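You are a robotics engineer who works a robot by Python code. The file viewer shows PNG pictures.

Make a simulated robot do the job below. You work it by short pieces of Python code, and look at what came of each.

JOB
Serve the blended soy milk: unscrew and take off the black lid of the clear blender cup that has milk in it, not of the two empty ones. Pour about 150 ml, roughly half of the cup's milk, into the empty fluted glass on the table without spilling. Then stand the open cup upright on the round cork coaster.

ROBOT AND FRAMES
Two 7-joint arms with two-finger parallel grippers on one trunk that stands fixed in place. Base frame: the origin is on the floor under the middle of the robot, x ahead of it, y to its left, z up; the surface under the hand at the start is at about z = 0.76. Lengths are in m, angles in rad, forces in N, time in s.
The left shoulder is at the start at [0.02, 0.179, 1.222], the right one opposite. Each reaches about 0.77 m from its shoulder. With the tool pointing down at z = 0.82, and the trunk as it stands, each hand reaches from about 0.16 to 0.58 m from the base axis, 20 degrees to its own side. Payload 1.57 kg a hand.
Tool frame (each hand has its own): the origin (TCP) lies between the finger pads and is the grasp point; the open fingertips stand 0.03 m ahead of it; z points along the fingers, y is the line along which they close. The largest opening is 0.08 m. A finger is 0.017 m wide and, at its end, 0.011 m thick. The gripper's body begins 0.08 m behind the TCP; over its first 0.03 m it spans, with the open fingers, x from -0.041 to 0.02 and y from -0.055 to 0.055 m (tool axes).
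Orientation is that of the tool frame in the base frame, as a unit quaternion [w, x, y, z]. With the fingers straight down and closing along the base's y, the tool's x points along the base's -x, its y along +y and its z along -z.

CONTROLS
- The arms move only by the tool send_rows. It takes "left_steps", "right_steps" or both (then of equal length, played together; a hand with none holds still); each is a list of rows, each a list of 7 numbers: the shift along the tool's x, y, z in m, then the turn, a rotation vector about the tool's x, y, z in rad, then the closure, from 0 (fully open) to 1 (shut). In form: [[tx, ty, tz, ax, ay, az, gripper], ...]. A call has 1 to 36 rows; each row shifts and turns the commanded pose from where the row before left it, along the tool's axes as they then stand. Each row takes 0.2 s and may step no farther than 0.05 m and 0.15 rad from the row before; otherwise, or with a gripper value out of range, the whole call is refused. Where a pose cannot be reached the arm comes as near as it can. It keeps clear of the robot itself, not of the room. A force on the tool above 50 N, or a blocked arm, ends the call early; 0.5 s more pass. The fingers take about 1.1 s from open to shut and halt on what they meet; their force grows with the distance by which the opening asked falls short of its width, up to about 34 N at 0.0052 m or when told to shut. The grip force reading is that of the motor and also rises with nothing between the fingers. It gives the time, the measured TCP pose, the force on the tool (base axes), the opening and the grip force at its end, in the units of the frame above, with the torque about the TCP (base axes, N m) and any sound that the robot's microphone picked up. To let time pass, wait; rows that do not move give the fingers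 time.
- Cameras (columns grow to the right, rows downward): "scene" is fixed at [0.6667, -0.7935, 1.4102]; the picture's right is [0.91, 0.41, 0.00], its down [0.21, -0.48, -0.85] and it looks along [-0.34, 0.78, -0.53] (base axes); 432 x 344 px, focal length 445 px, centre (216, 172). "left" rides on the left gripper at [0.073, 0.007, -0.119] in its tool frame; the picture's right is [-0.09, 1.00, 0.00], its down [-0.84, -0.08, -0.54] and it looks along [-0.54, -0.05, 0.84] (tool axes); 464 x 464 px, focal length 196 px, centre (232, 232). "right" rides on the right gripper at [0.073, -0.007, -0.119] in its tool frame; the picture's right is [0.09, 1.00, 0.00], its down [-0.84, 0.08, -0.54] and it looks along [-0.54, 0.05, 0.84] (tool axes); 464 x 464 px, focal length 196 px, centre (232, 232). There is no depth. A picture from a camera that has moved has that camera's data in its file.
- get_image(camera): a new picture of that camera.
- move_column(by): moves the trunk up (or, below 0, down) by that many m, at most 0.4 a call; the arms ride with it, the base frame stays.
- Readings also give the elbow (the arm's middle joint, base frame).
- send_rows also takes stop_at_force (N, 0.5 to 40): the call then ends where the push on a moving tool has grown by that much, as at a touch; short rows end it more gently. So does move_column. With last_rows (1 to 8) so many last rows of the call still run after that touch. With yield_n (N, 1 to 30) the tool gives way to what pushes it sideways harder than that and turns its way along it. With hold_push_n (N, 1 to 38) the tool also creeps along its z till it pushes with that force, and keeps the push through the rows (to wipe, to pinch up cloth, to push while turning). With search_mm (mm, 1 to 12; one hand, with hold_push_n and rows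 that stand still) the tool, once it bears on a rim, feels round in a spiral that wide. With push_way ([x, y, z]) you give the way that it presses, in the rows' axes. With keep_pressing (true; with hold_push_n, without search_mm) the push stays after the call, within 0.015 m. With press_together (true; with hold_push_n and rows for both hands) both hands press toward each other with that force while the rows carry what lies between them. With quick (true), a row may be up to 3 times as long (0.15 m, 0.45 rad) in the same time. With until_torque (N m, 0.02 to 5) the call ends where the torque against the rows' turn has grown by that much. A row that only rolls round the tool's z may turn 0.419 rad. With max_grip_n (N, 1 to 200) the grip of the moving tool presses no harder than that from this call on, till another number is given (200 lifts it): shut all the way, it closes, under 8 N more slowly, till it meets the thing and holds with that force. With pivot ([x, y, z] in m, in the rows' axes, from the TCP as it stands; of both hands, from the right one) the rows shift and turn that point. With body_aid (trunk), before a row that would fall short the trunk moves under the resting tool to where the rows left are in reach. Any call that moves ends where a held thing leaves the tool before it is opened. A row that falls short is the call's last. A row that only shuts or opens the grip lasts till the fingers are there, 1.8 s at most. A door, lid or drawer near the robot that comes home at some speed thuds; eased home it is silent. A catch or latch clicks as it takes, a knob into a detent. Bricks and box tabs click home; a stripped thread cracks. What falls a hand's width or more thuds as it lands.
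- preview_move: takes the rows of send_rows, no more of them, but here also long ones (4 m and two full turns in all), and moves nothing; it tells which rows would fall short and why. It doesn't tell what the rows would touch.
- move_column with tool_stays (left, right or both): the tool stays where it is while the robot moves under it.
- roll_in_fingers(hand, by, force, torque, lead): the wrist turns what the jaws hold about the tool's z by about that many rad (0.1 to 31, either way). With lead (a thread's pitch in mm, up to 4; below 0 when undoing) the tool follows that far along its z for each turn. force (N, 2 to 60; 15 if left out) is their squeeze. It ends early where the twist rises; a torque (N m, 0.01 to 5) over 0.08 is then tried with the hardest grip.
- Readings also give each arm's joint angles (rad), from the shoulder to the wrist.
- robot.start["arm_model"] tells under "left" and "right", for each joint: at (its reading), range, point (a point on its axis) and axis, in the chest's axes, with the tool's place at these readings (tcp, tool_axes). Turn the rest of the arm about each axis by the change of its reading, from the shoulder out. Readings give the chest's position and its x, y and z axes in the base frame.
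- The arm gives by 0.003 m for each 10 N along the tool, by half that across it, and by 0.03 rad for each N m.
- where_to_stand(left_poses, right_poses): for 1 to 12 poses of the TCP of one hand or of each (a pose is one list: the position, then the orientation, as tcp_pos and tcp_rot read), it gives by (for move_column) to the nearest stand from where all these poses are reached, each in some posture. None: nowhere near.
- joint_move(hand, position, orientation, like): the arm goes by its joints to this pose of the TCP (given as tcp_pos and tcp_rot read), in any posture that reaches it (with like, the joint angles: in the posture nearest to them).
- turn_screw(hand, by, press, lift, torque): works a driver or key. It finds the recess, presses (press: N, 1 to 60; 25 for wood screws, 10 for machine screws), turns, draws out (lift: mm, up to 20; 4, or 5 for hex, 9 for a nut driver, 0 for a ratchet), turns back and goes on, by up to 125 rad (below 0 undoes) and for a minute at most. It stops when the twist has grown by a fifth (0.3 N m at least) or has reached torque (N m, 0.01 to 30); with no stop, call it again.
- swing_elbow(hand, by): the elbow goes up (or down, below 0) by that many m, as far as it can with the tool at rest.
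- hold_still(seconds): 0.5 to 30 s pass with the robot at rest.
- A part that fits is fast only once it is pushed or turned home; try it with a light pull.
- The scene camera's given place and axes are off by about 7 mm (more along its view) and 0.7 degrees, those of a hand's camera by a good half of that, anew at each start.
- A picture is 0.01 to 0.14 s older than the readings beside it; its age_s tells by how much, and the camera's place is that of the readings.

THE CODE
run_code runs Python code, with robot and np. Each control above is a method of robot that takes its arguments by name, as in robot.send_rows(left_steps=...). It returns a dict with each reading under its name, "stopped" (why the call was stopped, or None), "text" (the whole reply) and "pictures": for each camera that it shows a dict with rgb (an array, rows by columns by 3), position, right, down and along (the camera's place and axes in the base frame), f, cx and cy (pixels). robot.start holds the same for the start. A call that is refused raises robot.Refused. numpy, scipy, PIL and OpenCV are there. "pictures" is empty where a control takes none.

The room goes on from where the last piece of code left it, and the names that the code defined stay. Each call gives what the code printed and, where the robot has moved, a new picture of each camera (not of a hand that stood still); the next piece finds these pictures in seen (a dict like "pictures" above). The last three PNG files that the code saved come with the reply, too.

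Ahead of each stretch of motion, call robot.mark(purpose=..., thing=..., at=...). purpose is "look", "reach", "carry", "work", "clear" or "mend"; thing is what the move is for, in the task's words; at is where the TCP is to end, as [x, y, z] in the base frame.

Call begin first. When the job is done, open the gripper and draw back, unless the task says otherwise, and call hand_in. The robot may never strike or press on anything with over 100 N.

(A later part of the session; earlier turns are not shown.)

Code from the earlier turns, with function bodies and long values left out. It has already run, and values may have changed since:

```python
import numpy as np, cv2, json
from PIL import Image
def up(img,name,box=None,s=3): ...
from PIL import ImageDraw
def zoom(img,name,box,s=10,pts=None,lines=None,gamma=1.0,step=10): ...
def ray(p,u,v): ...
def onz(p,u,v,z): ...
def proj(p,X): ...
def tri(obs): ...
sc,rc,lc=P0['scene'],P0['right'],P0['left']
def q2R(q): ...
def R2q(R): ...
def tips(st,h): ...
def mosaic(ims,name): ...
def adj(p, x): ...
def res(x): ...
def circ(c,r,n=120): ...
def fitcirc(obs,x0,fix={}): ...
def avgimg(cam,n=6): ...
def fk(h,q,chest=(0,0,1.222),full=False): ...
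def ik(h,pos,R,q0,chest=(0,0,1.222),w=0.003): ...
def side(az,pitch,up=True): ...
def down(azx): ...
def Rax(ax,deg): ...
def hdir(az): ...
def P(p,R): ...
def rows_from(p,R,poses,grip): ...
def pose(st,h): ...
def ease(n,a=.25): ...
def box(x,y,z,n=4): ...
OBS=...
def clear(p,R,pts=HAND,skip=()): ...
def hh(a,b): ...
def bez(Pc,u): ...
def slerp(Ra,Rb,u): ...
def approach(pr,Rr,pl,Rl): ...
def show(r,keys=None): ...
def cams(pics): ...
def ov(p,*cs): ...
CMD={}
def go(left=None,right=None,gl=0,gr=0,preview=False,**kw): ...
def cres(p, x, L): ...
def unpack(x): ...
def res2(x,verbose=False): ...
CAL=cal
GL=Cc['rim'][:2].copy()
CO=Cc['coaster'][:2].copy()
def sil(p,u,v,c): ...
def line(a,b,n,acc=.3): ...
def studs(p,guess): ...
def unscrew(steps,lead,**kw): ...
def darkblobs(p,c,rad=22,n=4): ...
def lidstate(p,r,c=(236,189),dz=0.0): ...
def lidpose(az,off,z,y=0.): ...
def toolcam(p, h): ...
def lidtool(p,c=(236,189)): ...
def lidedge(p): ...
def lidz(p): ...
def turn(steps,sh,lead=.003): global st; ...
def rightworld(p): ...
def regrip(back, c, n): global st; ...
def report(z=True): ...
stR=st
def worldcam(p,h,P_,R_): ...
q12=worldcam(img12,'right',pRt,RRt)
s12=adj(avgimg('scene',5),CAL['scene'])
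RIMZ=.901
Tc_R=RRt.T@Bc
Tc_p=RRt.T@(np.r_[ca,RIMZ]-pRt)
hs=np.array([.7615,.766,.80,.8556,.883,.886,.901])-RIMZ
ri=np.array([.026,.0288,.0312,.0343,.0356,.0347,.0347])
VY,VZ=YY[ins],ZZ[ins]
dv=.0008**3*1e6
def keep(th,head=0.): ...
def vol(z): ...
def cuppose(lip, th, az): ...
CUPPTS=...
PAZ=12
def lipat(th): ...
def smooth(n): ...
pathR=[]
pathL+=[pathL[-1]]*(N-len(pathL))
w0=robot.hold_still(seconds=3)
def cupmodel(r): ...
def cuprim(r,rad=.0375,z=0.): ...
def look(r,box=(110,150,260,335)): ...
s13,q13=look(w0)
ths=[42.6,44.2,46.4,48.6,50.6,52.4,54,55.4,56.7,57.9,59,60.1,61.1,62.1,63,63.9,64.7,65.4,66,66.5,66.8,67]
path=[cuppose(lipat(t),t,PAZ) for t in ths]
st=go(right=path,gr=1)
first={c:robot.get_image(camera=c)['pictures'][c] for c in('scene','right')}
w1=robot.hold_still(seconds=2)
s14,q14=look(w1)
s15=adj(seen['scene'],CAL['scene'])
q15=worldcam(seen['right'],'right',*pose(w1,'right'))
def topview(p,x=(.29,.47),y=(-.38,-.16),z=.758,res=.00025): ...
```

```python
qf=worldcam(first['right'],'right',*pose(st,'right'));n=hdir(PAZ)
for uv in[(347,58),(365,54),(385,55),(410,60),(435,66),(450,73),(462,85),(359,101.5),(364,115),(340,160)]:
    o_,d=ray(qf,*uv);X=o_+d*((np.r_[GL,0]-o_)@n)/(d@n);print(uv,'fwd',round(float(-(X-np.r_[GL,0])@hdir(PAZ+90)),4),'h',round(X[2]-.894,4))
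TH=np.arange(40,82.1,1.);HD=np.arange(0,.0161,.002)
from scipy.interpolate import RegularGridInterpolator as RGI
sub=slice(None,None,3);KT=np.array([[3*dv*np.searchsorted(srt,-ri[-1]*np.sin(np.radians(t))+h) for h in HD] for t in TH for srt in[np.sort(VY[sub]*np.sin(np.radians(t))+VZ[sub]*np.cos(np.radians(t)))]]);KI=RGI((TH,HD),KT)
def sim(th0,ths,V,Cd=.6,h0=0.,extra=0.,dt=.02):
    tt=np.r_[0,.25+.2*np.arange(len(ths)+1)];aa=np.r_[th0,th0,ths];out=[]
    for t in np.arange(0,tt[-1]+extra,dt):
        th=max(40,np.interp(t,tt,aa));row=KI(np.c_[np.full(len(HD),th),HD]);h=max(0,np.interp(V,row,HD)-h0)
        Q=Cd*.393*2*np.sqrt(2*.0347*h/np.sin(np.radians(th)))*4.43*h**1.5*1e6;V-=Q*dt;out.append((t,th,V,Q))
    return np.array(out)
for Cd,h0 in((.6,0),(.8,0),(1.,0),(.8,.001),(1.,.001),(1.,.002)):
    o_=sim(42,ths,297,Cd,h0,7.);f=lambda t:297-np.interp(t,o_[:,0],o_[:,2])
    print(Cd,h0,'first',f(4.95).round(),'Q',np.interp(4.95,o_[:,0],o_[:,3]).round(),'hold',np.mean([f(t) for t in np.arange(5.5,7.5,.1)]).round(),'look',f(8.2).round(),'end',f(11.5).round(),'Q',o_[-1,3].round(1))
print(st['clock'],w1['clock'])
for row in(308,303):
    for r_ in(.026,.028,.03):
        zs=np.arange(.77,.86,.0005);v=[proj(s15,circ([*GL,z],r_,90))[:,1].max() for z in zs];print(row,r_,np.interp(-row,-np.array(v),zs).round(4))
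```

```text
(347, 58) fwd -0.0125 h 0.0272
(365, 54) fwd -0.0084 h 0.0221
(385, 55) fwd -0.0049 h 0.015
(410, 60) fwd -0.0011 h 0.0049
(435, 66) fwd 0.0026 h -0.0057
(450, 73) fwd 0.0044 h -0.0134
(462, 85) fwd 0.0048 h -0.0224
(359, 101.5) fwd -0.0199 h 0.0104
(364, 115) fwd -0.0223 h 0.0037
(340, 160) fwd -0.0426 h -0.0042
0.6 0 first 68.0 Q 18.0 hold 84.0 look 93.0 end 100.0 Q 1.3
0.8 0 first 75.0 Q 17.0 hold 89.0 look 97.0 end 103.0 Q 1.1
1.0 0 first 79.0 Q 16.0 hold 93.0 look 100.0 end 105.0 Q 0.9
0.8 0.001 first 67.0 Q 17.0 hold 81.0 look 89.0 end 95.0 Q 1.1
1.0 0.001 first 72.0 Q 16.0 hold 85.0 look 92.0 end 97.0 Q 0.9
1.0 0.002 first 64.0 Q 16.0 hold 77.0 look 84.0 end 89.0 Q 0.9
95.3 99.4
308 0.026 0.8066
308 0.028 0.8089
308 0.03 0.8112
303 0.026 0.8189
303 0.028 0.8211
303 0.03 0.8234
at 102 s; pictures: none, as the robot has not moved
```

```python
ths2=[67.3,68.6,70.6,72.5,73.8,74.4,74.7,74.7,74.3,71,65.5,60,55.5,52.5,51,50.5]
fw=[-.010,-.003,.003,.005,.005,.005,.005,.005,.005,.005,.005,.004,.002,0,-.001,-.001]
for Cd in(.6,.75,1.):
    o_=sim(67,ths2,196,Cd);print(Cd,'poured',(196-o_[-1,2]).round(1),'Qmax',o_[:,3].max().round(),o_[::10,3].round())
def lip2(th,f): return np.r_[GL,.894]-hdir(PAZ+90)*f+[0,0,(.0433+f)*np.tan(np.radians(92-th))+.0105]
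path=[cuppose(lip2(t,f),t,PAZ) for t,f in zip(ths2,fw)]
print([round(float(clear(*a,CUPPTS)['glass']),4) for a in path]);print([round(float(clear(*a)['glass']),3) for a in path]);print([round(lip2(t,f)[2]-.894,3) for t,f in zip(ths2,fw)])
rr=np.array(rows_from(*CMD['right'],path,1));print(np.linalg.norm(rr[:,:3],axis=1).round(4),np.linalg.norm(rr[:,3:6],axis=1).round(3))
q=np.array(st['right_joint angles'])
for a in path[::3]: q,e=ik('right',*a,q,(0,0,1.149));print(q.round(2),round(e,4))
```

```text
0.6 poured 44.9 Qmax 41.0 [ 1.  1.  2.  5. 15. 30. 39. 40. 36. 30. 22.  4.  0.  0.  0.  0.  0.  0.]
0.75 poured 50.1 Qmax 47.0 [ 2.  1.  2.  6. 19. 35. 45. 45. 39. 32. 23.  2.  0.  0.  0.  0.  0.  0.]
1.0 poured 56.7 Qmax 55.0 [ 2.  2.  3.  8. 24. 43. 53. 50. 42. 33. 22.  1.  0.  0.  0.  0.  0.  0.]
[0.0103, 0.011, 0.0117, 0.012, 0.0121, 0.012, 0.012, 0.012, 0.012, 0.0119, 0.0118, 0.0117, 0.0112, 0.0109, 0.0108, 0.0107]
[0.029, 0.024, 0.019, 0.018, 0.019, 0.02, 0.02, 0.02, 0.019, 0.017, 0.013, 0.01, 0.008, 0.007, 0.006, 0.006]
[np.float64(0.026), np.float64(0.028), np.float64(0.029), np.float64(0.028), np.float64(0.026), np.float64(0.026), np.float64(0.026), np.float64(0.026), np.float64(0.026), np.float64(0.029), np.float64(0.035), np.float64(0.04), np.float64(0.044), np.float64(0.046), np.float64(0.047), np.float64(0.048)]
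[0.004  0.0083 0.0074 0.0031 0.0009 0.0004 0.0002 0.     0.0003 0.0023 0.0034 0.0034 0.0034 0.0028 0.0014 0.0002] [0.005 0.023 0.035 0.033 0.023 0.01  0.005 0.    0.007 0.058 0.096 0.096 0.079 0.052 0.026 0.009]
[-0.76  0.79  0.18  2.32  0.53 -0.   -1.81] 0.0
[-0.8   0.85  0.24  2.3   0.57  0.06 -1.69] 0.0
[-0.8   0.85  0.24  2.3   0.56  0.07 -1.63] 0.0
[-0.8   0.84  0.24  2.31  0.49  0.05 -1.64] 0.0
[-0.78  0.81  0.22  2.33  0.31 -0.04 -1.75] 0.0
[-0.78  0.8   0.21  2.33  0.23 -0.06 -1.77] 0.0
at 102 s; pictures: none, as the robot has not moved
```

```python
ths2=[67.3,68.6,70.6,72.6,74,74.6,74.9,74.9,74.5,71,65.5,60,55.5,52.5,51,50.5]
path=[cuppose(lip2(t,f),t,PAZ) for t,f in zip(ths2,fw)]
st=go(right=path,gr=1);show(st);print([l for l in st['text'].split('\n') if 'hear' in l])
w2=robot.hold_still(seconds=3);print('now',w2['right_mean force'],w2['left_mean force'])
s16,q16=look(w2)
mosaic([topview(q16,res=.0003),zoom(s16['rgb'],None,(125,225,225,335),7,gamma=.9)],'c.png')
```

```text
right err mm [0.1 0.3 1.4] deg [ 0.03 -0.16 -0.07]
stopped: None t 108.6
left [0.3788 0.2187 0.979 ] x [0.261 0.965 0.001] z [-0.001  0.002 -1.   ] F [0.2, 0.1, 0.5] T [0.03, -0.03, -0.01] w 0.0798 g 0.1 
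   q [1.6, 1.03, -1.466, 1.944, 1.632, -1.686, -0.916] elbow [0.1942, 0.4109, 1.1554]
right [ 0.3473 -0.2297  0.9199] x [ 0.359 -0.695  0.623] z [ 0.924  0.36  -0.13 ] F [-0.3, -0.3, -2.6] T [-0.01, 0.01, -0.03] w 0.0683 g 30.8 
   q [-0.771, 0.785, 0.215, 2.337, 0.398, -0.073, -1.944] elbow [-0.0996, -0.3878, 0.9846]
chest [0.0004, -0.0007, 1.1491]
[]
now [-0.06, -0.12, -3.01] [0.15, -0.08, 0.07]
tilt 50.49 lip rel glass [-0.0002  0.001   0.0494]
at 114 s; pictures: scene, right, a.png, b.png, c.png
```

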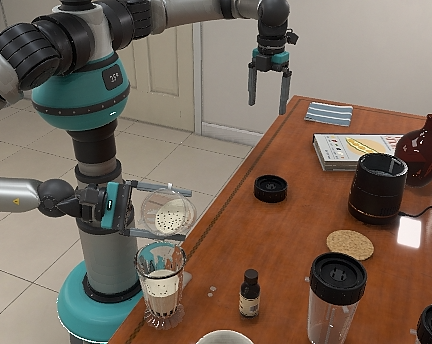

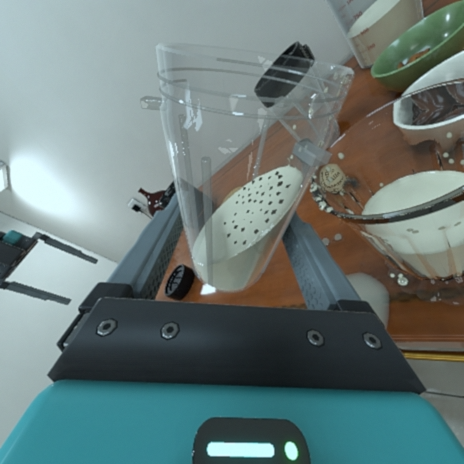

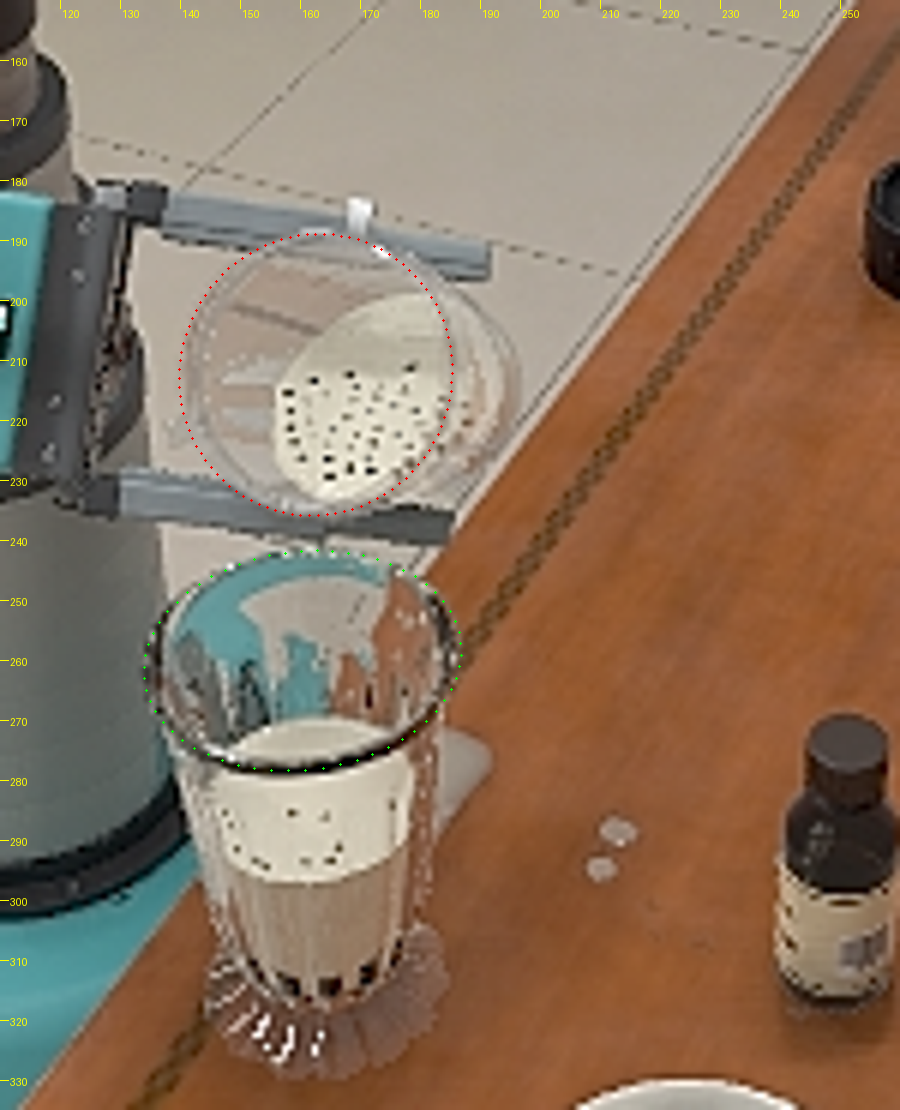

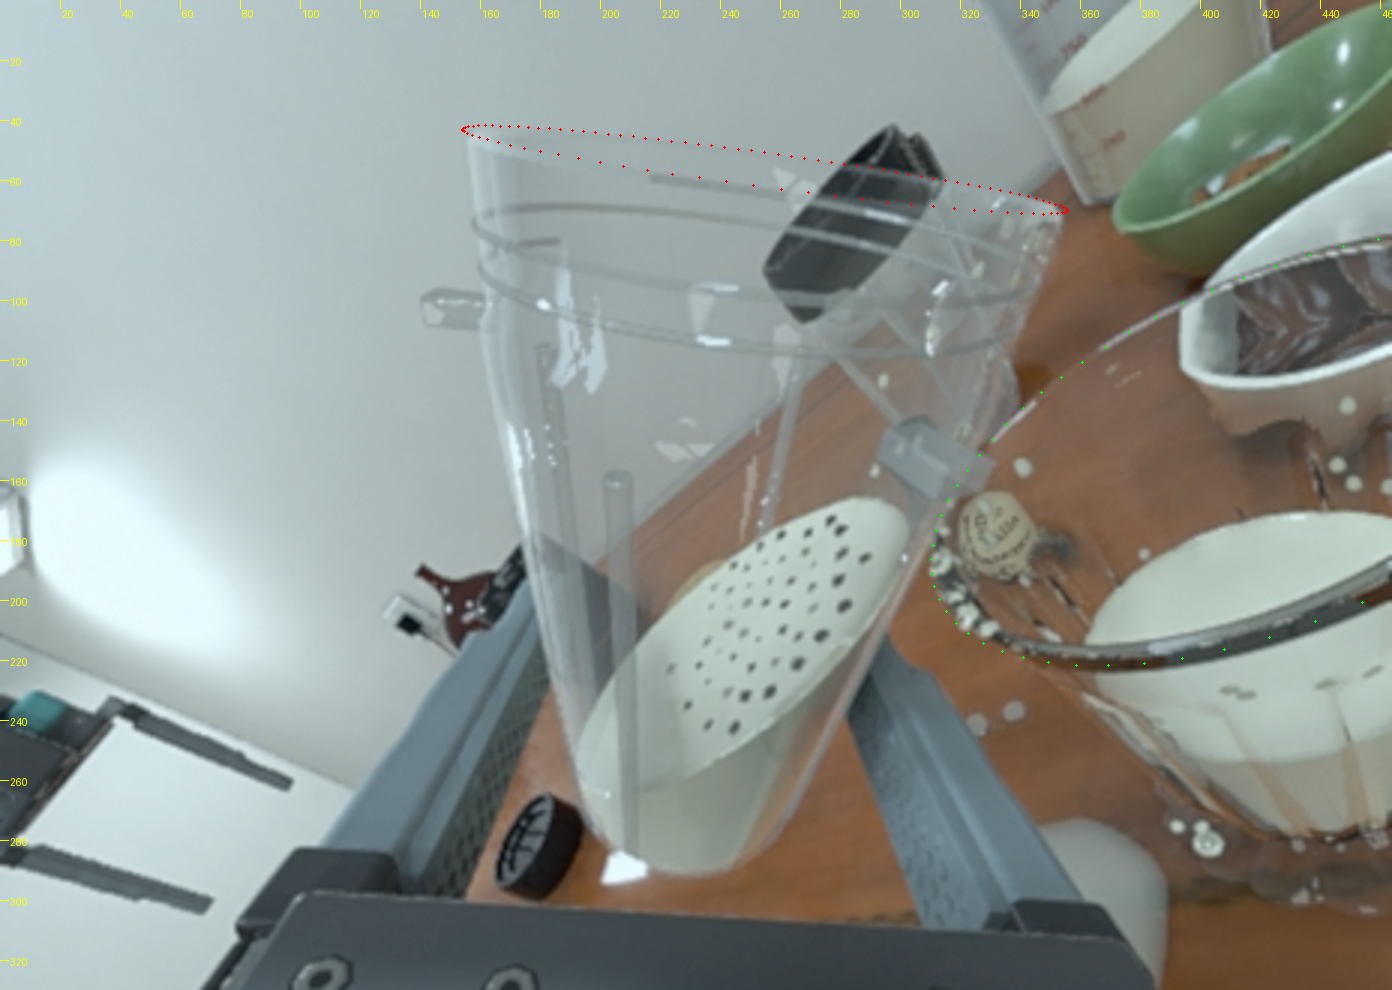

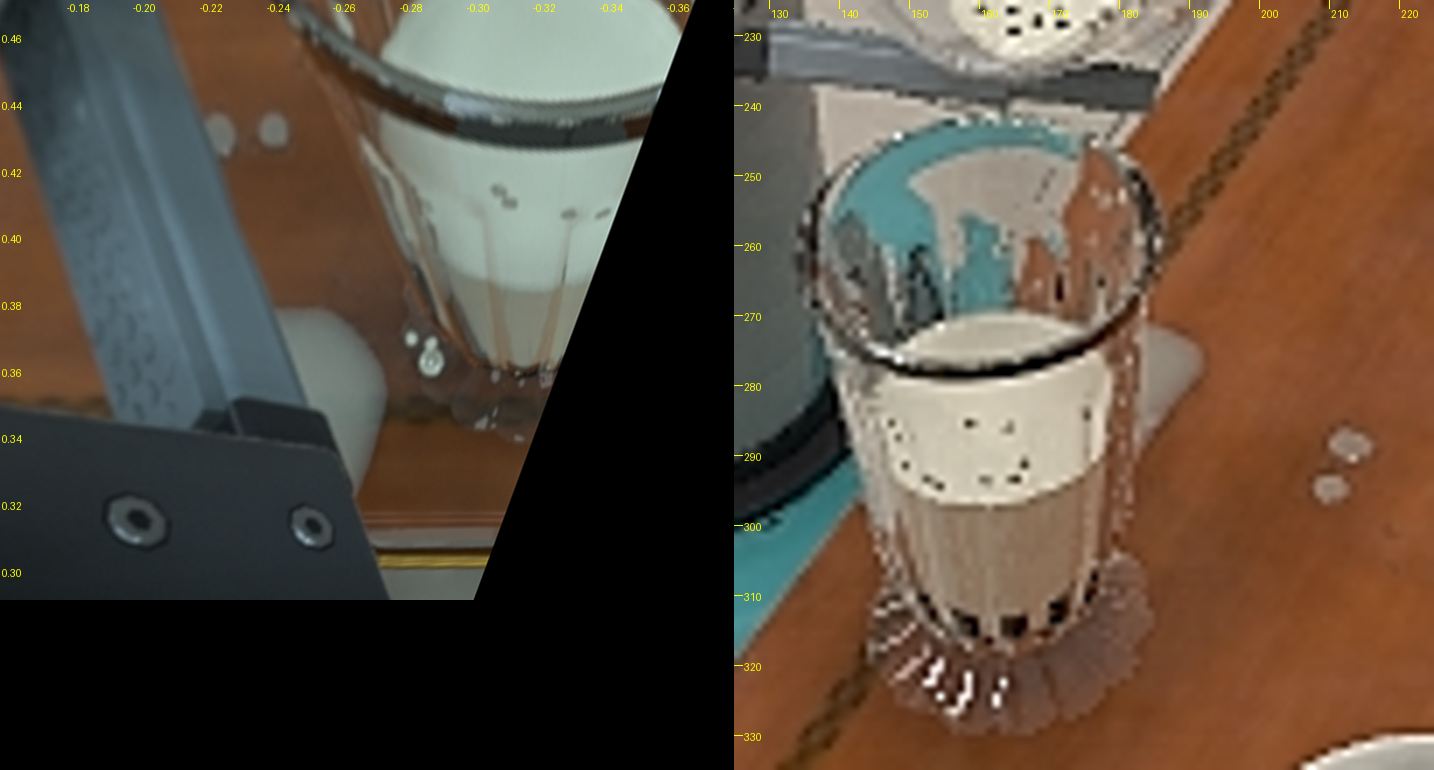

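```python
# glass level
Ls=[(162,297),(152,295),(172,294),(178.7,283),(162,269.5),(152,273),(172,271.5),(146,284)]
Lr=[(362,213),(372,196),(395,179),(420,172),(445,170.7),(462,172.5)]
g_=fitcirc([(s16,Ls),(q16,Lr)],[*GL,.835,.031],{0:GL[0],1:GL[1]});print('glass level',g_)
for uv in[(137.5,272),(140.5,285),(144.5,300),(148.5,310),(184,270),(183,285),(181,300),(178,310)]: print(sil(s16,*uv,GL),end=' ')
print()
for uv in[(330,215),(360,236),(380,253),(400,270)]: print(sil(q16,*uv,GL),end=' ')
print()
for zb,rb in((.77,.021),(.775,.022),(.78,.023)):
    z,r_=g_[0][2:];print(zb,round(np.pi*(z-zb)*(rb*rb+rb*r_+r_*r_)/3*1e6))
# cup: level plane from the outline of the milk surface
def cupvol(r,q,L):
    o_,B=cupmodel(r);best=[]
    for z in np.arange(.86,.95,.0005):
        X=np.array([B.T@(onz(q,*uv,z)-o_) for uv in L]);e=np.hypot(X[:,0],X[:,1])-np.interp(X[:,2],hs,ri)-.0008;best.append((np.abs(e).mean(),z))
    e,z=min(best);n_=B[2];return round(float(((VY*n_[1]+VZ*n_[2])<z-o_[2]).sum()*dv)),round(z,4),round(e,4)
print('before',cupvol(w0,q13,[(183,207),(195,218),(225,211),(265,191),(305,160),(330,122),(312,107.5),(285,115),(245,138),(200,176)]))
print('after',cupvol(w2,q16,[(191.5,252),(205,264),(240,252),(275,224),(298,190),(303,175),(288,165.5),(262,176),(225,205),(203,230)]))
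```

```text
glass level (array([ 0.3719, -0.3172,  0.8416,  0.031 ]), np.float64(0.98))
(0.0395, 0.8735) (0.037, 0.8425) (0.033, 0.8047) (0.0279, 0.7777) (0.0378, 0.8669) (0.0351, 0.8314) (0.0305, 0.7942) (0.0243, 0.7685) 
(0.041, 0.8806) (0.0347, 0.8437) (0.0309, 0.8107) (0.0262, 0.7707) 
0.77 154
0.775 148
0.78 142
before (294, np.float64(0.931), np.float64(0.0011))
after (150, np.float64(0.916), np.float64(0.001))
at 114 s; pictures: none, as the robot has not moved
```

```python
bl=fitcirc([(adj(sc,CAL['scene']),[(349,203),(356,216),(375,223.5),(392,220),(399,212)])],[.68,.16,.76,.055],{2:.76});print('blender base',bl)
OBS['blender']=(bl[0][:2],bl[0][3]+.003,.895)
CAZ=20;Bend=np.array([hdir(CAZ),hdir(CAZ+90),[0,0,1]]).T;Rend=Bend@Tc_R.T
pend=np.r_[CO,RIMZ+.006]-Rend@Tc_p;print('contact TCP',pend)
p0,R0=CMD['right'];above=pend+[0,0,.012];N=27;path=[]
for u,w in zip(smooth(N),np.r_[smooth(17),np.ones(N-17)]):
    az=PAZ+(CAZ-PAZ)*u;R=Rax(hdir(az),50.5*(1-w))@np.array([hdir(az),hdir(az+90),[0,0,1]]).T@Tc_R.T
    path.append((bez([p0,p0+[.02,.13,0],above+[-.06,-.035,.07],above],u),R))
q=np.array(st['right_joint angles'])
for i,a in enumerate(path):
    q,e=ik('right',*a,q,(0,0,1.149))
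    if i%2==0:
        J=fk('right',q,(0,0,1.149),True)[2];fa=np.linspace(J[3],J[5],12)
        print(a[0].round(3),{k:round(float(v),3) for k,v in clear(*a,CUPPTS).items() if v<.06},{k:round(float(v),3) for k,v in clear(*a).items() if v<.05},'forearm',round(float(min(clear(np.zeros(3),np.eye(3),fa).values())),3),q[3].round(2),round(e,3))
print(go(right=path,gr=1,preview=True))
```

```text
blender base (array([0.6813, 0.1717, 0.76  , 0.0585]), np.float64(0.69))
contact TCP [0.6441 0.0068 0.8231]
[ 0.347 -0.229  0.919] {'glass': 0.011} {'glass': 0.006} forearm 0.183 2.33 0.0
[ 0.349 -0.221  0.919] {'glass': 0.017} {'glass': 0.011} forearm 0.183 2.35 0.0
[ 0.354 -0.204  0.918] {'glass': 0.032} {'glass': 0.023} forearm 0.181 2.38 0.0
[ 0.366 -0.179  0.918] {'glass': 0.056} {'glass': 0.039} forearm 0.179 2.4 0.0
[ 0.389 -0.148  0.916] {} {} forearm 0.174 2.38 0.0
[ 0.424 -0.115  0.912] {} {} forearm 0.168 2.28 0.0
[ 0.469 -0.083  0.905] {} {} forearm 0.153 2.12 0.0
[ 0.517 -0.056  0.895] {} {} forearm 0.131 1.9 0.0
[ 0.561 -0.033  0.883] {} {} forearm 0.116 1.66 0.0
[ 0.597 -0.016  0.868] {'table': 0.053} {} forearm 0.111 1.43 0.0
[ 0.621 -0.005  0.855] {'table': 0.04} {} forearm 0.115 1.23 0.0
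[0.636 0.002 0.844] {'table': 0.029} {} forearm 0.121 1.08 0.0
[0.642 0.006 0.837] {'table': 0.022} {'blender': 0.046} forearm 0.125 1.0 0.0
[0.644 0.007 0.835] {'table': 0.02} {'blender': 0.044} forearm 0.123 0.97 0.0
every row is in reach
at 118 s; pictures: scene
```

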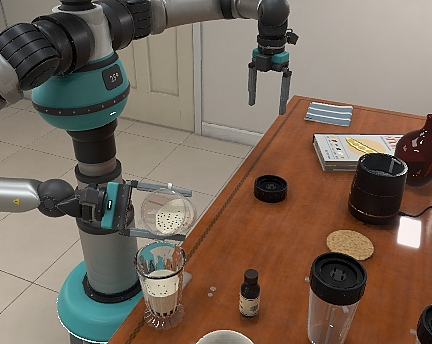

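```python
robot.mark(purpose='carry',thing='open cup to the round cork coaster',at=pend.tolist())
st=go(right=path,gr=1);show(st);print([l for l in st['text'].split('\n') if 'hear' in l])
o_,B=cupmodel(st);print('cup base',o_-B[:,2]*.143,'coaster',CO,'tilt',np.degrees(np.arccos(B[2,2])))
s17=adj(avgimg('scene',2),CAL['scene']);q17=worldcam(avgimg('right',2),'right',*pose(st,'right'));l17=adj(avgimg('left',2),CAL['left'])
co=circ([*CO,.764],.0503,80)
mosaic([zoom(s17['rgb'],None,(290,150,410,280),5,lines=ov(s17,co,cuprim(st,.029,-.143))),zoom(q17['rgb'],None,(130,130,340,330),3,lines=ov(q17,co,cuprim(st,.029,-.143)),step=20)],'a.png')
zoom(s17['rgb'],'b.png',(100,210,240,344),7,gamma=.9)
```

```text
right err mm [ 0.2 -0.6 -0.4] deg [-0.02 -0.04 -0.35]
stopped: None t 124.5
left [0.3791 0.2187 0.9789] x [0.261 0.965 0.001] z [-0.001  0.002 -1.   ] F [0.2, 0.4, -0.7] T [0.02, 0.0, 0.01] w 0.0798 g 0.1 
   q [1.597, 1.03, -1.468, 1.946, 1.628, -1.682, -0.915] elbow [0.1934, 0.4145, 1.1549]
right [0.6443 0.0062 0.8347] x [0.196 0.071 0.978] z [ 0.921  0.329 -0.209] F [-0.2, 0.6, -2.5] T [0.0, 0.01, 0.01] w 0.0683 g 30.8 
   q [0.604, 0.01, -0.543, 0.969, -0.251, -0.169, -2.571] elbow [0.208, -0.1691, 0.9233]
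chest [-0.0013, 0.0006, 1.15]
[]
cup base [0.6504 0.0069 0.7756] coaster [0.6502 0.0076] tilt 0.03964874673952526
at 125 s; pictures: scene, right, a.png, b.png
```

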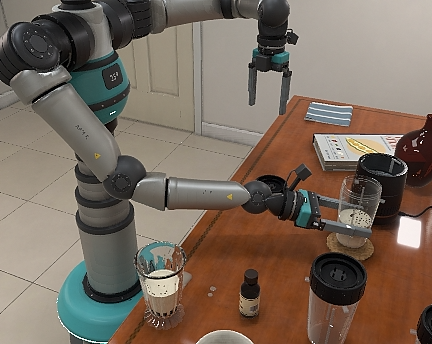

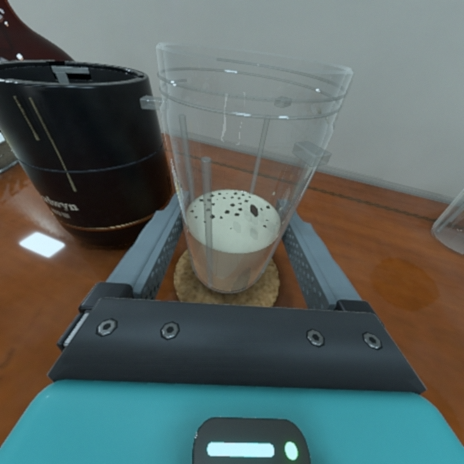

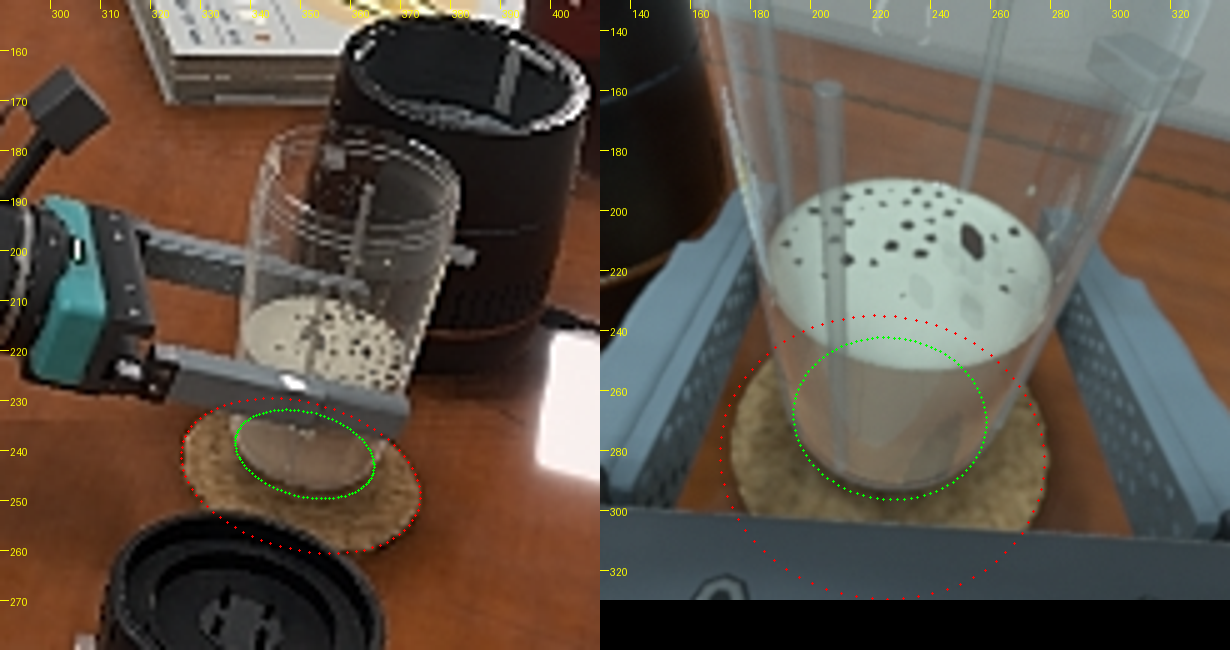

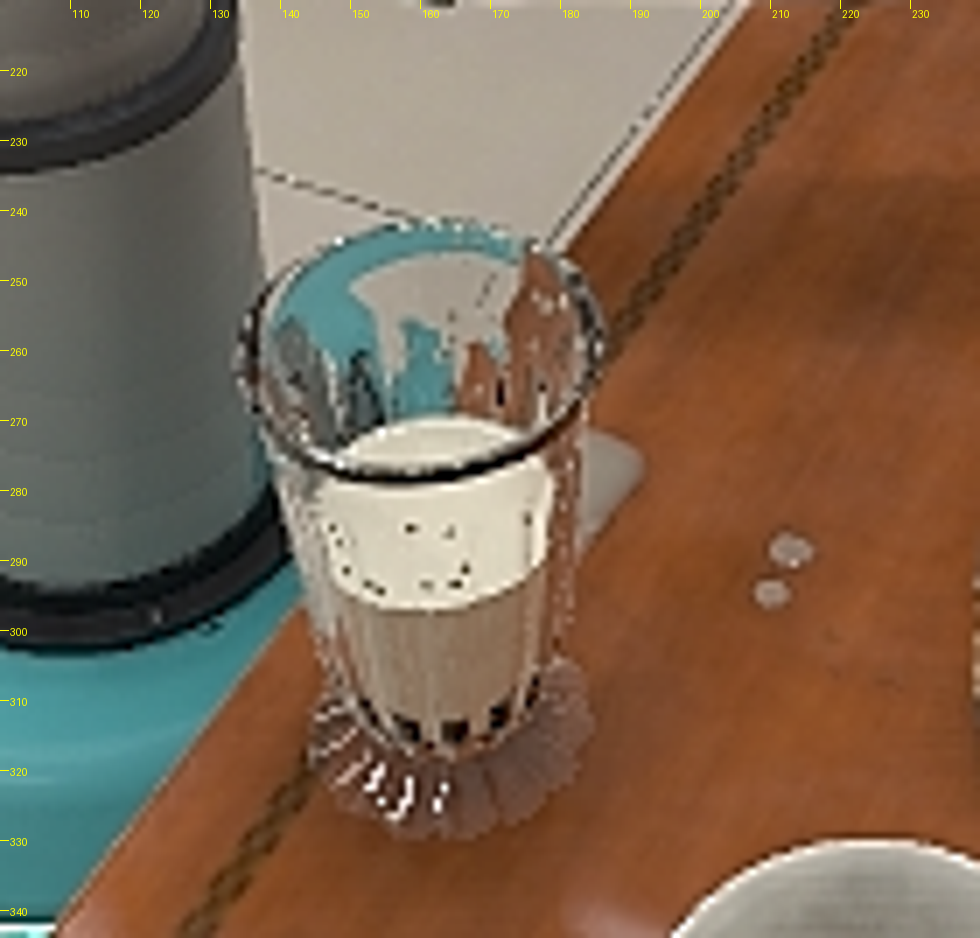

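```python
o_,B=cupmodel(st)
f_=fitcirc([(q17,[(186,217),(195,199),(212,190.7),(230,189.3),(255,194.5),(274,209),(280,226),(270,245),(250,252.5),(230,252.5),(208,246),(192,233)])],[*o_[:2],.83,.033],{0:o_[0],1:o_[1]});print(f_,'left in cup',vol(f_[0][2]-o_[2]+RIMZ))
R=pose(st,'right')[1]
rows=[[*map(float,R.T@np.array([0,0,-d])),0,0,0,1] for d in(.003,.003,.0025,.002,.0015,.0015,.0015,.0015,.0015,.0015)]
st=robot.send_rows(right_steps=rows,stop_at_force=4);show(st);print([l for l in st['text'].split('\n') if 'hear' in l])
```

```text
(array([0.6503, 0.0069, 0.8357, 0.0326]), np.float64(0.55)) left in cup 164.61568000000003
stopped: stopped in row 8 (right hand): the force on the tool changed by as much as was asked; the commanded pose now lies on the row's line, as far along as the tool got t 127.6
left [0.3789 0.2186 0.979 ] x [0.261 0.965 0.001] z [-0.001  0.002 -1.   ] F [0.0, -0.5, 0.2] T [-0.03, 0.0, 0.01] w 0.0798 g 0.1 
   q [1.597, 1.03, -1.468, 1.946, 1.628, -1.682, -0.915] elbow [0.1934, 0.4145, 1.1549]
right [0.6451 0.0075 0.8226] x [0.197 0.073 0.978] z [ 0.92  0.33 -0.21] F [0.5, 0.2, -0.6] T [-0.04, 0.04, 0.0] w 0.0683 g 31.5 
   q [0.607, -0.023, -0.504, 0.895, -0.295, -0.112, -2.574] elbow [0.2057, -0.1616, 0.9253]
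chest [-0.0016, 0.0005, 1.15]
[]
at 128 s; pictures: scene, right
```

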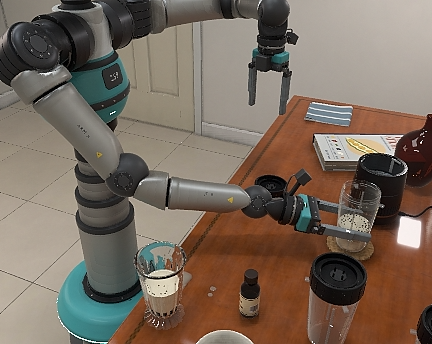

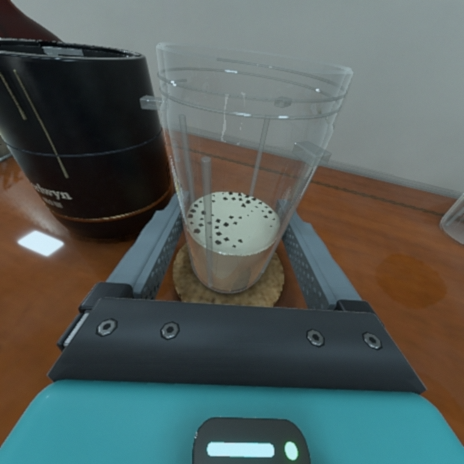

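```python
s18=adj(avgimg('scene',4),CAL['scene']);i18=avgimg('right',4);q18=worldcam(i18,'right',*pose(st,'right'));l18=adj(avgimg('left',4),CAL['left'])
def outline(p,seed,thr,box):
    g=cv2.GaussianBlur(p['rgb'].astype(np.float32).mean(2),(0,0),.6);G=cv2.resize(g,None,fx=4,fy=4,interpolation=cv2.INTER_CUBIC)
    m=np.zeros(G.shape,np.uint8);b=[4*v for v in box];m[b[1]:b[3],b[0]:b[2]]=G[b[1]:b[3],b[0]:b[2]]>thr
    m=cv2.morphologyEx(m,cv2.MORPH_OPEN,np.ones((5,5),np.uint8));m=cv2.morphologyEx(m,cv2.MORPH_CLOSE,np.ones((41,41),np.uint8))
    cs,_=cv2.findContours(m,cv2.RETR_EXTERNAL,cv2.CHAIN_APPROX_NONE);c=max(cs,key=cv2.contourArea);hull=np.zeros_like(m);cv2.fillConvexPoly(hull,cv2.convexHull(c),1)
    c=cv2.findContours(hull,cv2.RETR_EXTERNAL,cv2.CHAIN_APPROX_NONE)[0][0][:,0,:];return ((c+.5)/4)[::len(c)//40]
g=q18['rgb'].mean(2);print(g[225,230],g[262,230],g[180,230]);g=q12['rgb'].mean(2);print(g[170,220],g[215,230],g[130,290])
A=outline(q12,None,(q12['rgb'].mean(2)[170,220]+q12['rgb'].mean(2)[215,230])/2,(168,130,310,210))
Bq=outline(q18,None,(np.median(q18['rgb'].mean(2)[225:245,235:265])+q18['rgb'].mean(2)[262,230])/2,(180,183,286,260))
oA,BA=cupmodel(stR);oB,BB=cupmodel(st)
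for q_,L,o__ in((q12,A,oA),(q18,Bq,oB)):
    f1=fitcirc([(q_,L)],[*o__[:2],o__[2]-.06,.033],{0:o__[0],1:o__[1]});print('fixed axis',f1,'below rim',round(o__[2]-f1[0][2],4),vol(f1[0][2]-o__[2]+RIMZ))
    for d in(.04,.045,.05,.08,.083,.086,.089):
        f2=fitcirc([(q_,L)],[*o__[:2],o__[2]-d,.033],{2:o__[2]-d});e=f2[0][:2]-o__[:2]
        if np.linalg.norm(e)<.012: print('   d',d,'axis off',e.round(4),'r',f2[0][3],'model r',np.interp(-d,hs,ri).round(4),f2[1])
mosaic([zoom(q12['rgb'],None,(165,125,315,275),4,lines=[(A,(255,0,0))],step=20),zoom(q18['rgb'],None,(165,150,315,300),4,lines=[(Bq,(255,0,0))],step=20)],'a.png')
mosaic([zoom(s12['rgb'],None,(205,165,260,245),11,lines=ov(s12,circ([*oA[:2],.8566],.035,50))),zoom(s18['rgb'],None,(325,175,390,262),11,lines=ov(s18,circ([*oB[:2],oB[2]-.083],.0326,50),circ([*oB[:2],oB[2]],.0375,50)))],'b.png')
up(l18['rgb'],'c.png',(240,130,464,400),4)
```

```text
141.66666666666666 107.66666666666667 89.33333333333333
199.66666666666666 121.66666666666667 101.66666666666667
fixed axis (array([ 0.3932, -0.0552,  0.857 ,  0.0348]), np.float64(0.55)) below rim 0.044 298.35417600000005
   d 0.04 axis off [-0.007  -0.0052] r 0.0319 model r 0.0346 0.48
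   d 0.045 axis off [0.0019 0.001 ] r 0.0355 model r 0.0343 0.48
fixed axis (array([0.6512, 0.0084, 0.8208, 0.0301]), np.float64(2.46)) below rim 0.0857 154.24665600000003
   d 0.08 axis off [-0.0061 -0.0026] r 0.0282 model r 0.0324 2.33
   d 0.083 axis off [-0.0028 -0.0017] r 0.0292 model r 0.0322 2.33
   d 0.086 axis off [ 0.0006 -0.0008] r 0.0302 model r 0.032 2.33
   d 0.089 axis off [0.0039 0.0001] r 0.0312 model r 0.0319 2.33
at 129 s; pictures: a.png, b.png, c.png
```

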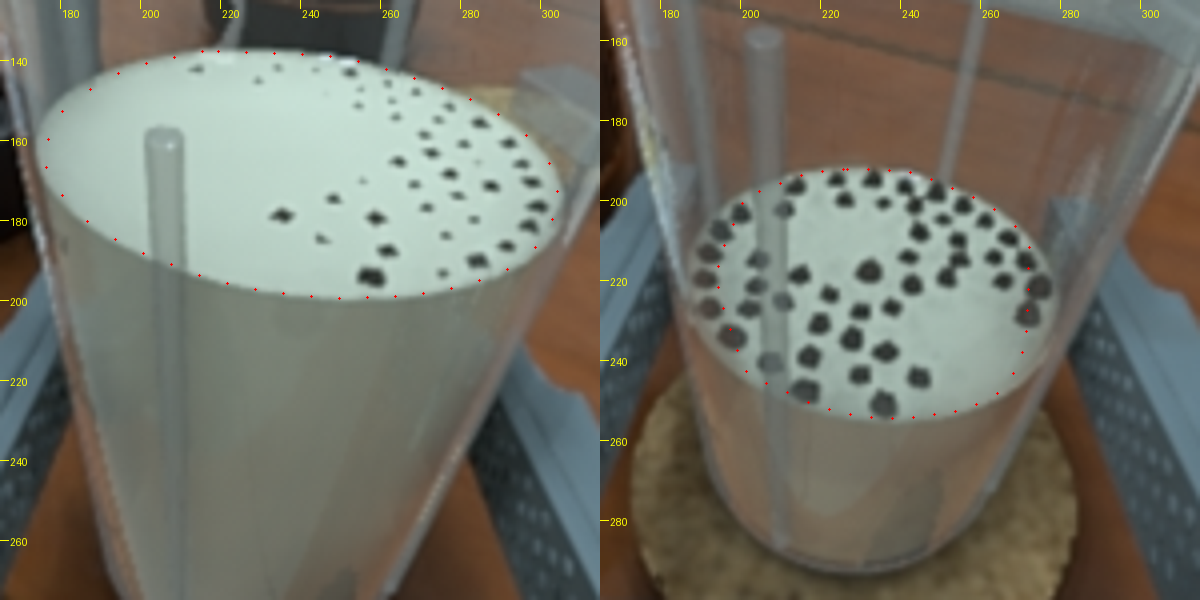

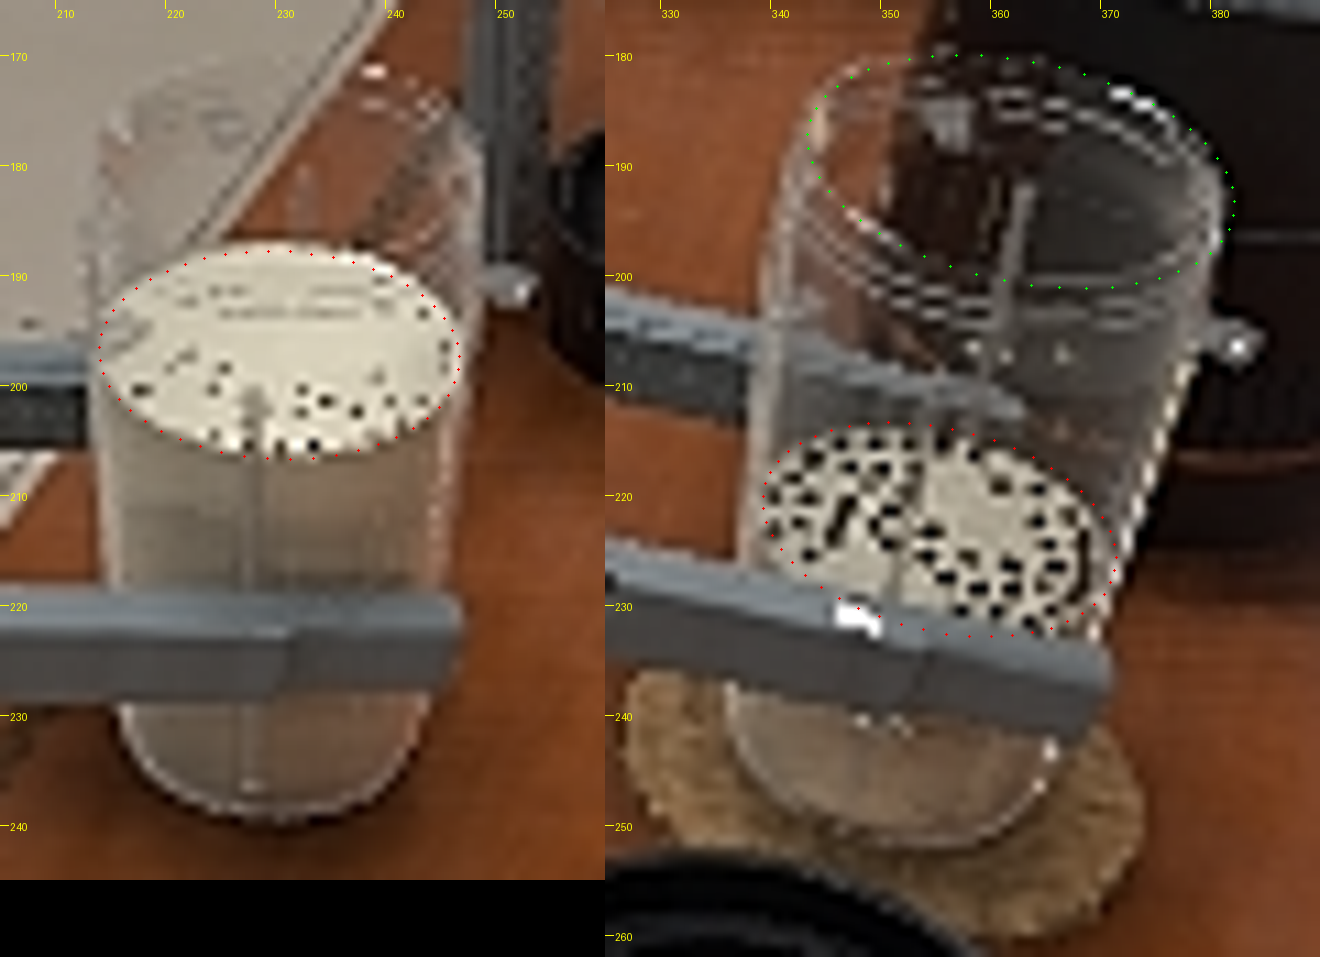

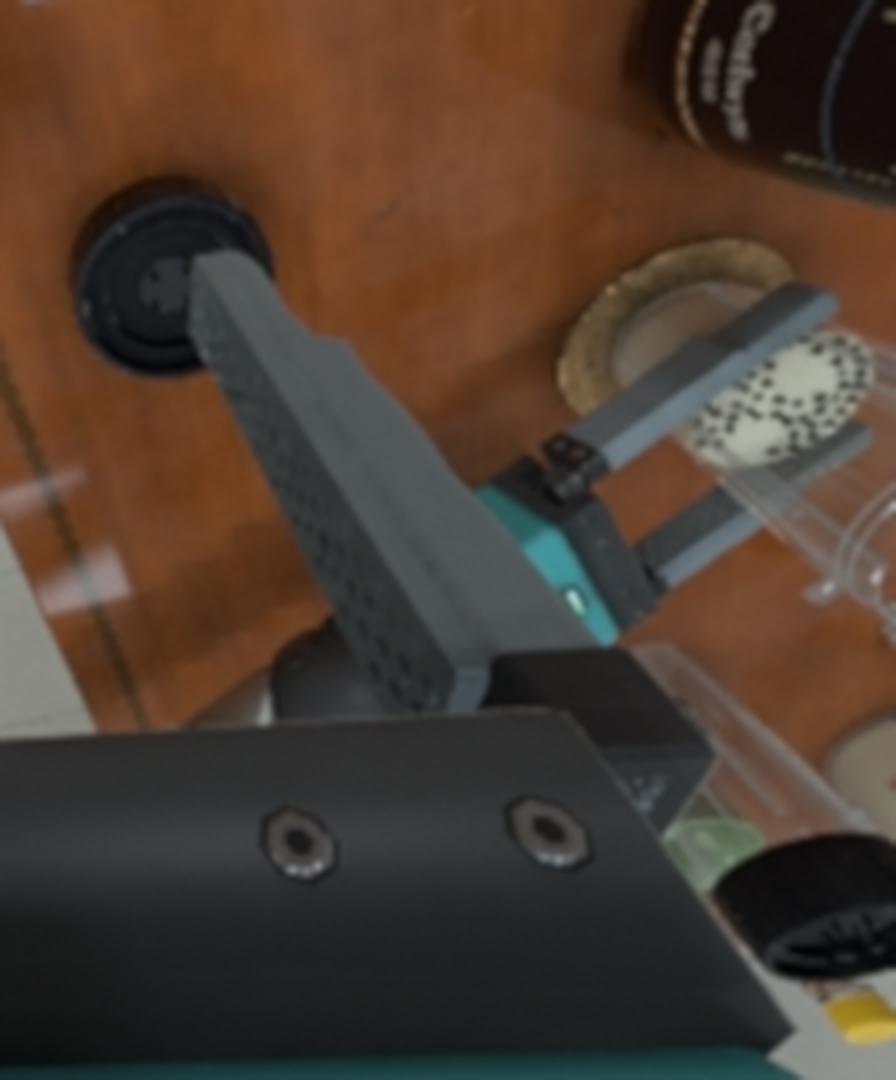

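```python
CMD['right']=pose(st,'right');p0,R0=CMD['right'];z=R0[:,2]
endp=p0-.13*z+[0,0,.09]
robot.mark(purpose='clear',thing='open cup on the coaster',at=endp.tolist())
path=[(p0,R0)]*3+[(bez([p0,p0-.07*z,p0-.11*z+[0,0,.015],endp],u),R0) for u in ease(13,.35)]
g=[.14,.05,0]+[0]*13
OBS['cup']=(CO,.04,.908);print([round(float(min(v for k,v in clear(*a).items() if k!='cup')),3) for a in path[::3]],min(hh(a,pose(st,'left')) for a in path))
t=go(right=path,gr=g,preview=True);print(t)
if 'every row is in reach' in t:
    st=go(right=path,gr=g);show(st);print([l for l in st['text'].split('\n') if 'hear' in l])
    sF=adj(avgimg('scene',3),CAL['scene'])
    mosaic([zoom(sc['rgb'],None,(120,85,432,344),2,step=50),zoom(sF['rgb'],None,(120,85,432,344),2,step=50)],'a.png')
    zoom(sF['rgb'],'b.png',(310,165,400,270),8,gamma=.8,lines=ov(sF,co))
```

```text
[0.043, 0.044, 0.054, 0.084, 0.123, 0.13] 0.19251004448484219
every row is in reach
right err mm [-0.4 -1.2 -0.3] deg [-0.1   0.15  0.08]
stopped: None t 132.3
left [0.3788 0.2187 0.9789] x [0.261 0.965 0.001] z [-0.001  0.002 -1.   ] F [-0.8, -0.3, 0.3] T [0.01, -0.01, 0.0] w 0.0798 g 0.1 
   q [1.597, 1.03, -1.468, 1.946, 1.628, -1.684, -0.915] elbow [0.1934, 0.4145, 1.1549]
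right [ 0.5251 -0.0366  0.9396] x [0.2   0.075 0.977] z [ 0.919  0.331 -0.213] F [0.1, -0.2, -0.1] T [0.02, 0.01, 0.01] w 0.0801 g 0.0 
   q [0.34, 0.365, -0.593, 1.957, -0.058, -0.752, -2.595] elbow [0.1358, -0.2673, 0.8928]
chest [-0.0007, 0.0008, 1.1489]
[]
at 132 s; pictures: scene, right, a.png, b.png
```

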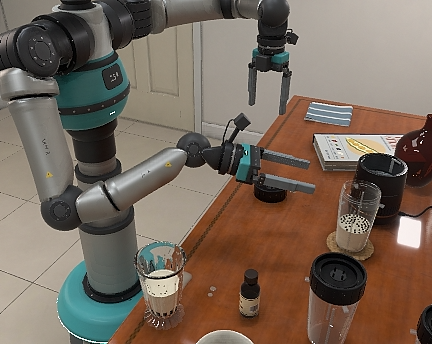

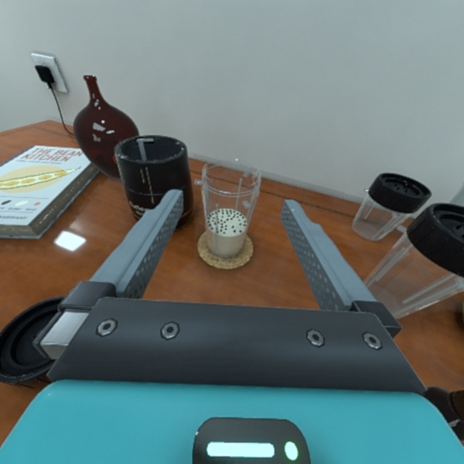

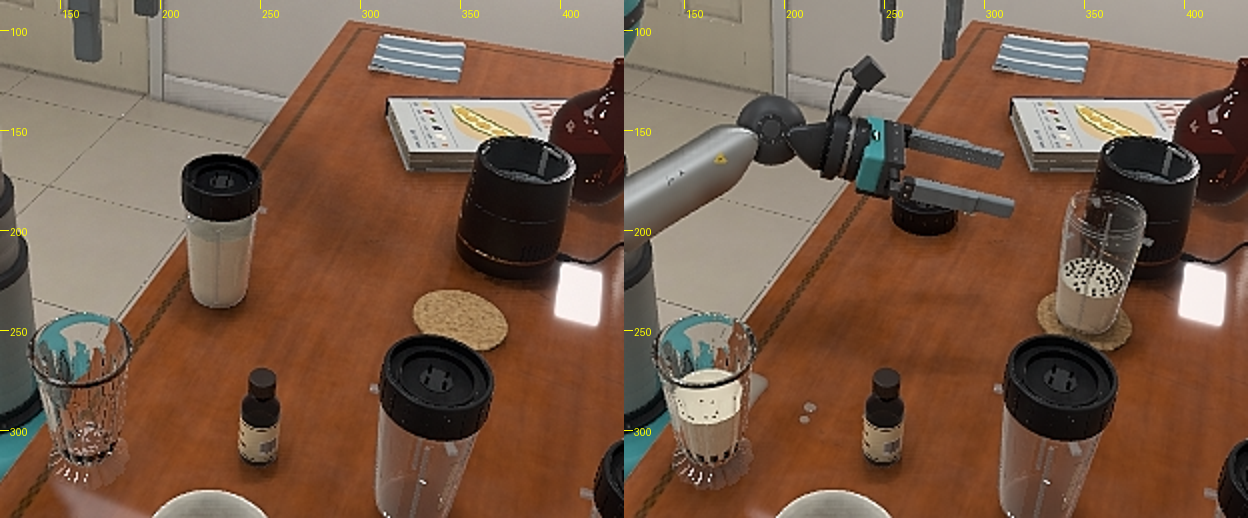

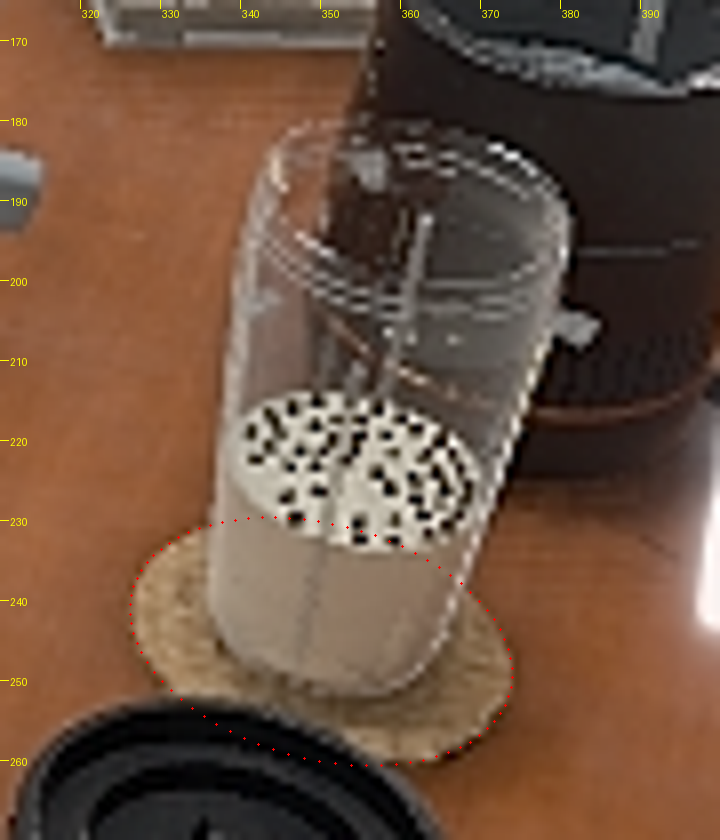

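Request:
hand_in()

```text
Handed in.
```

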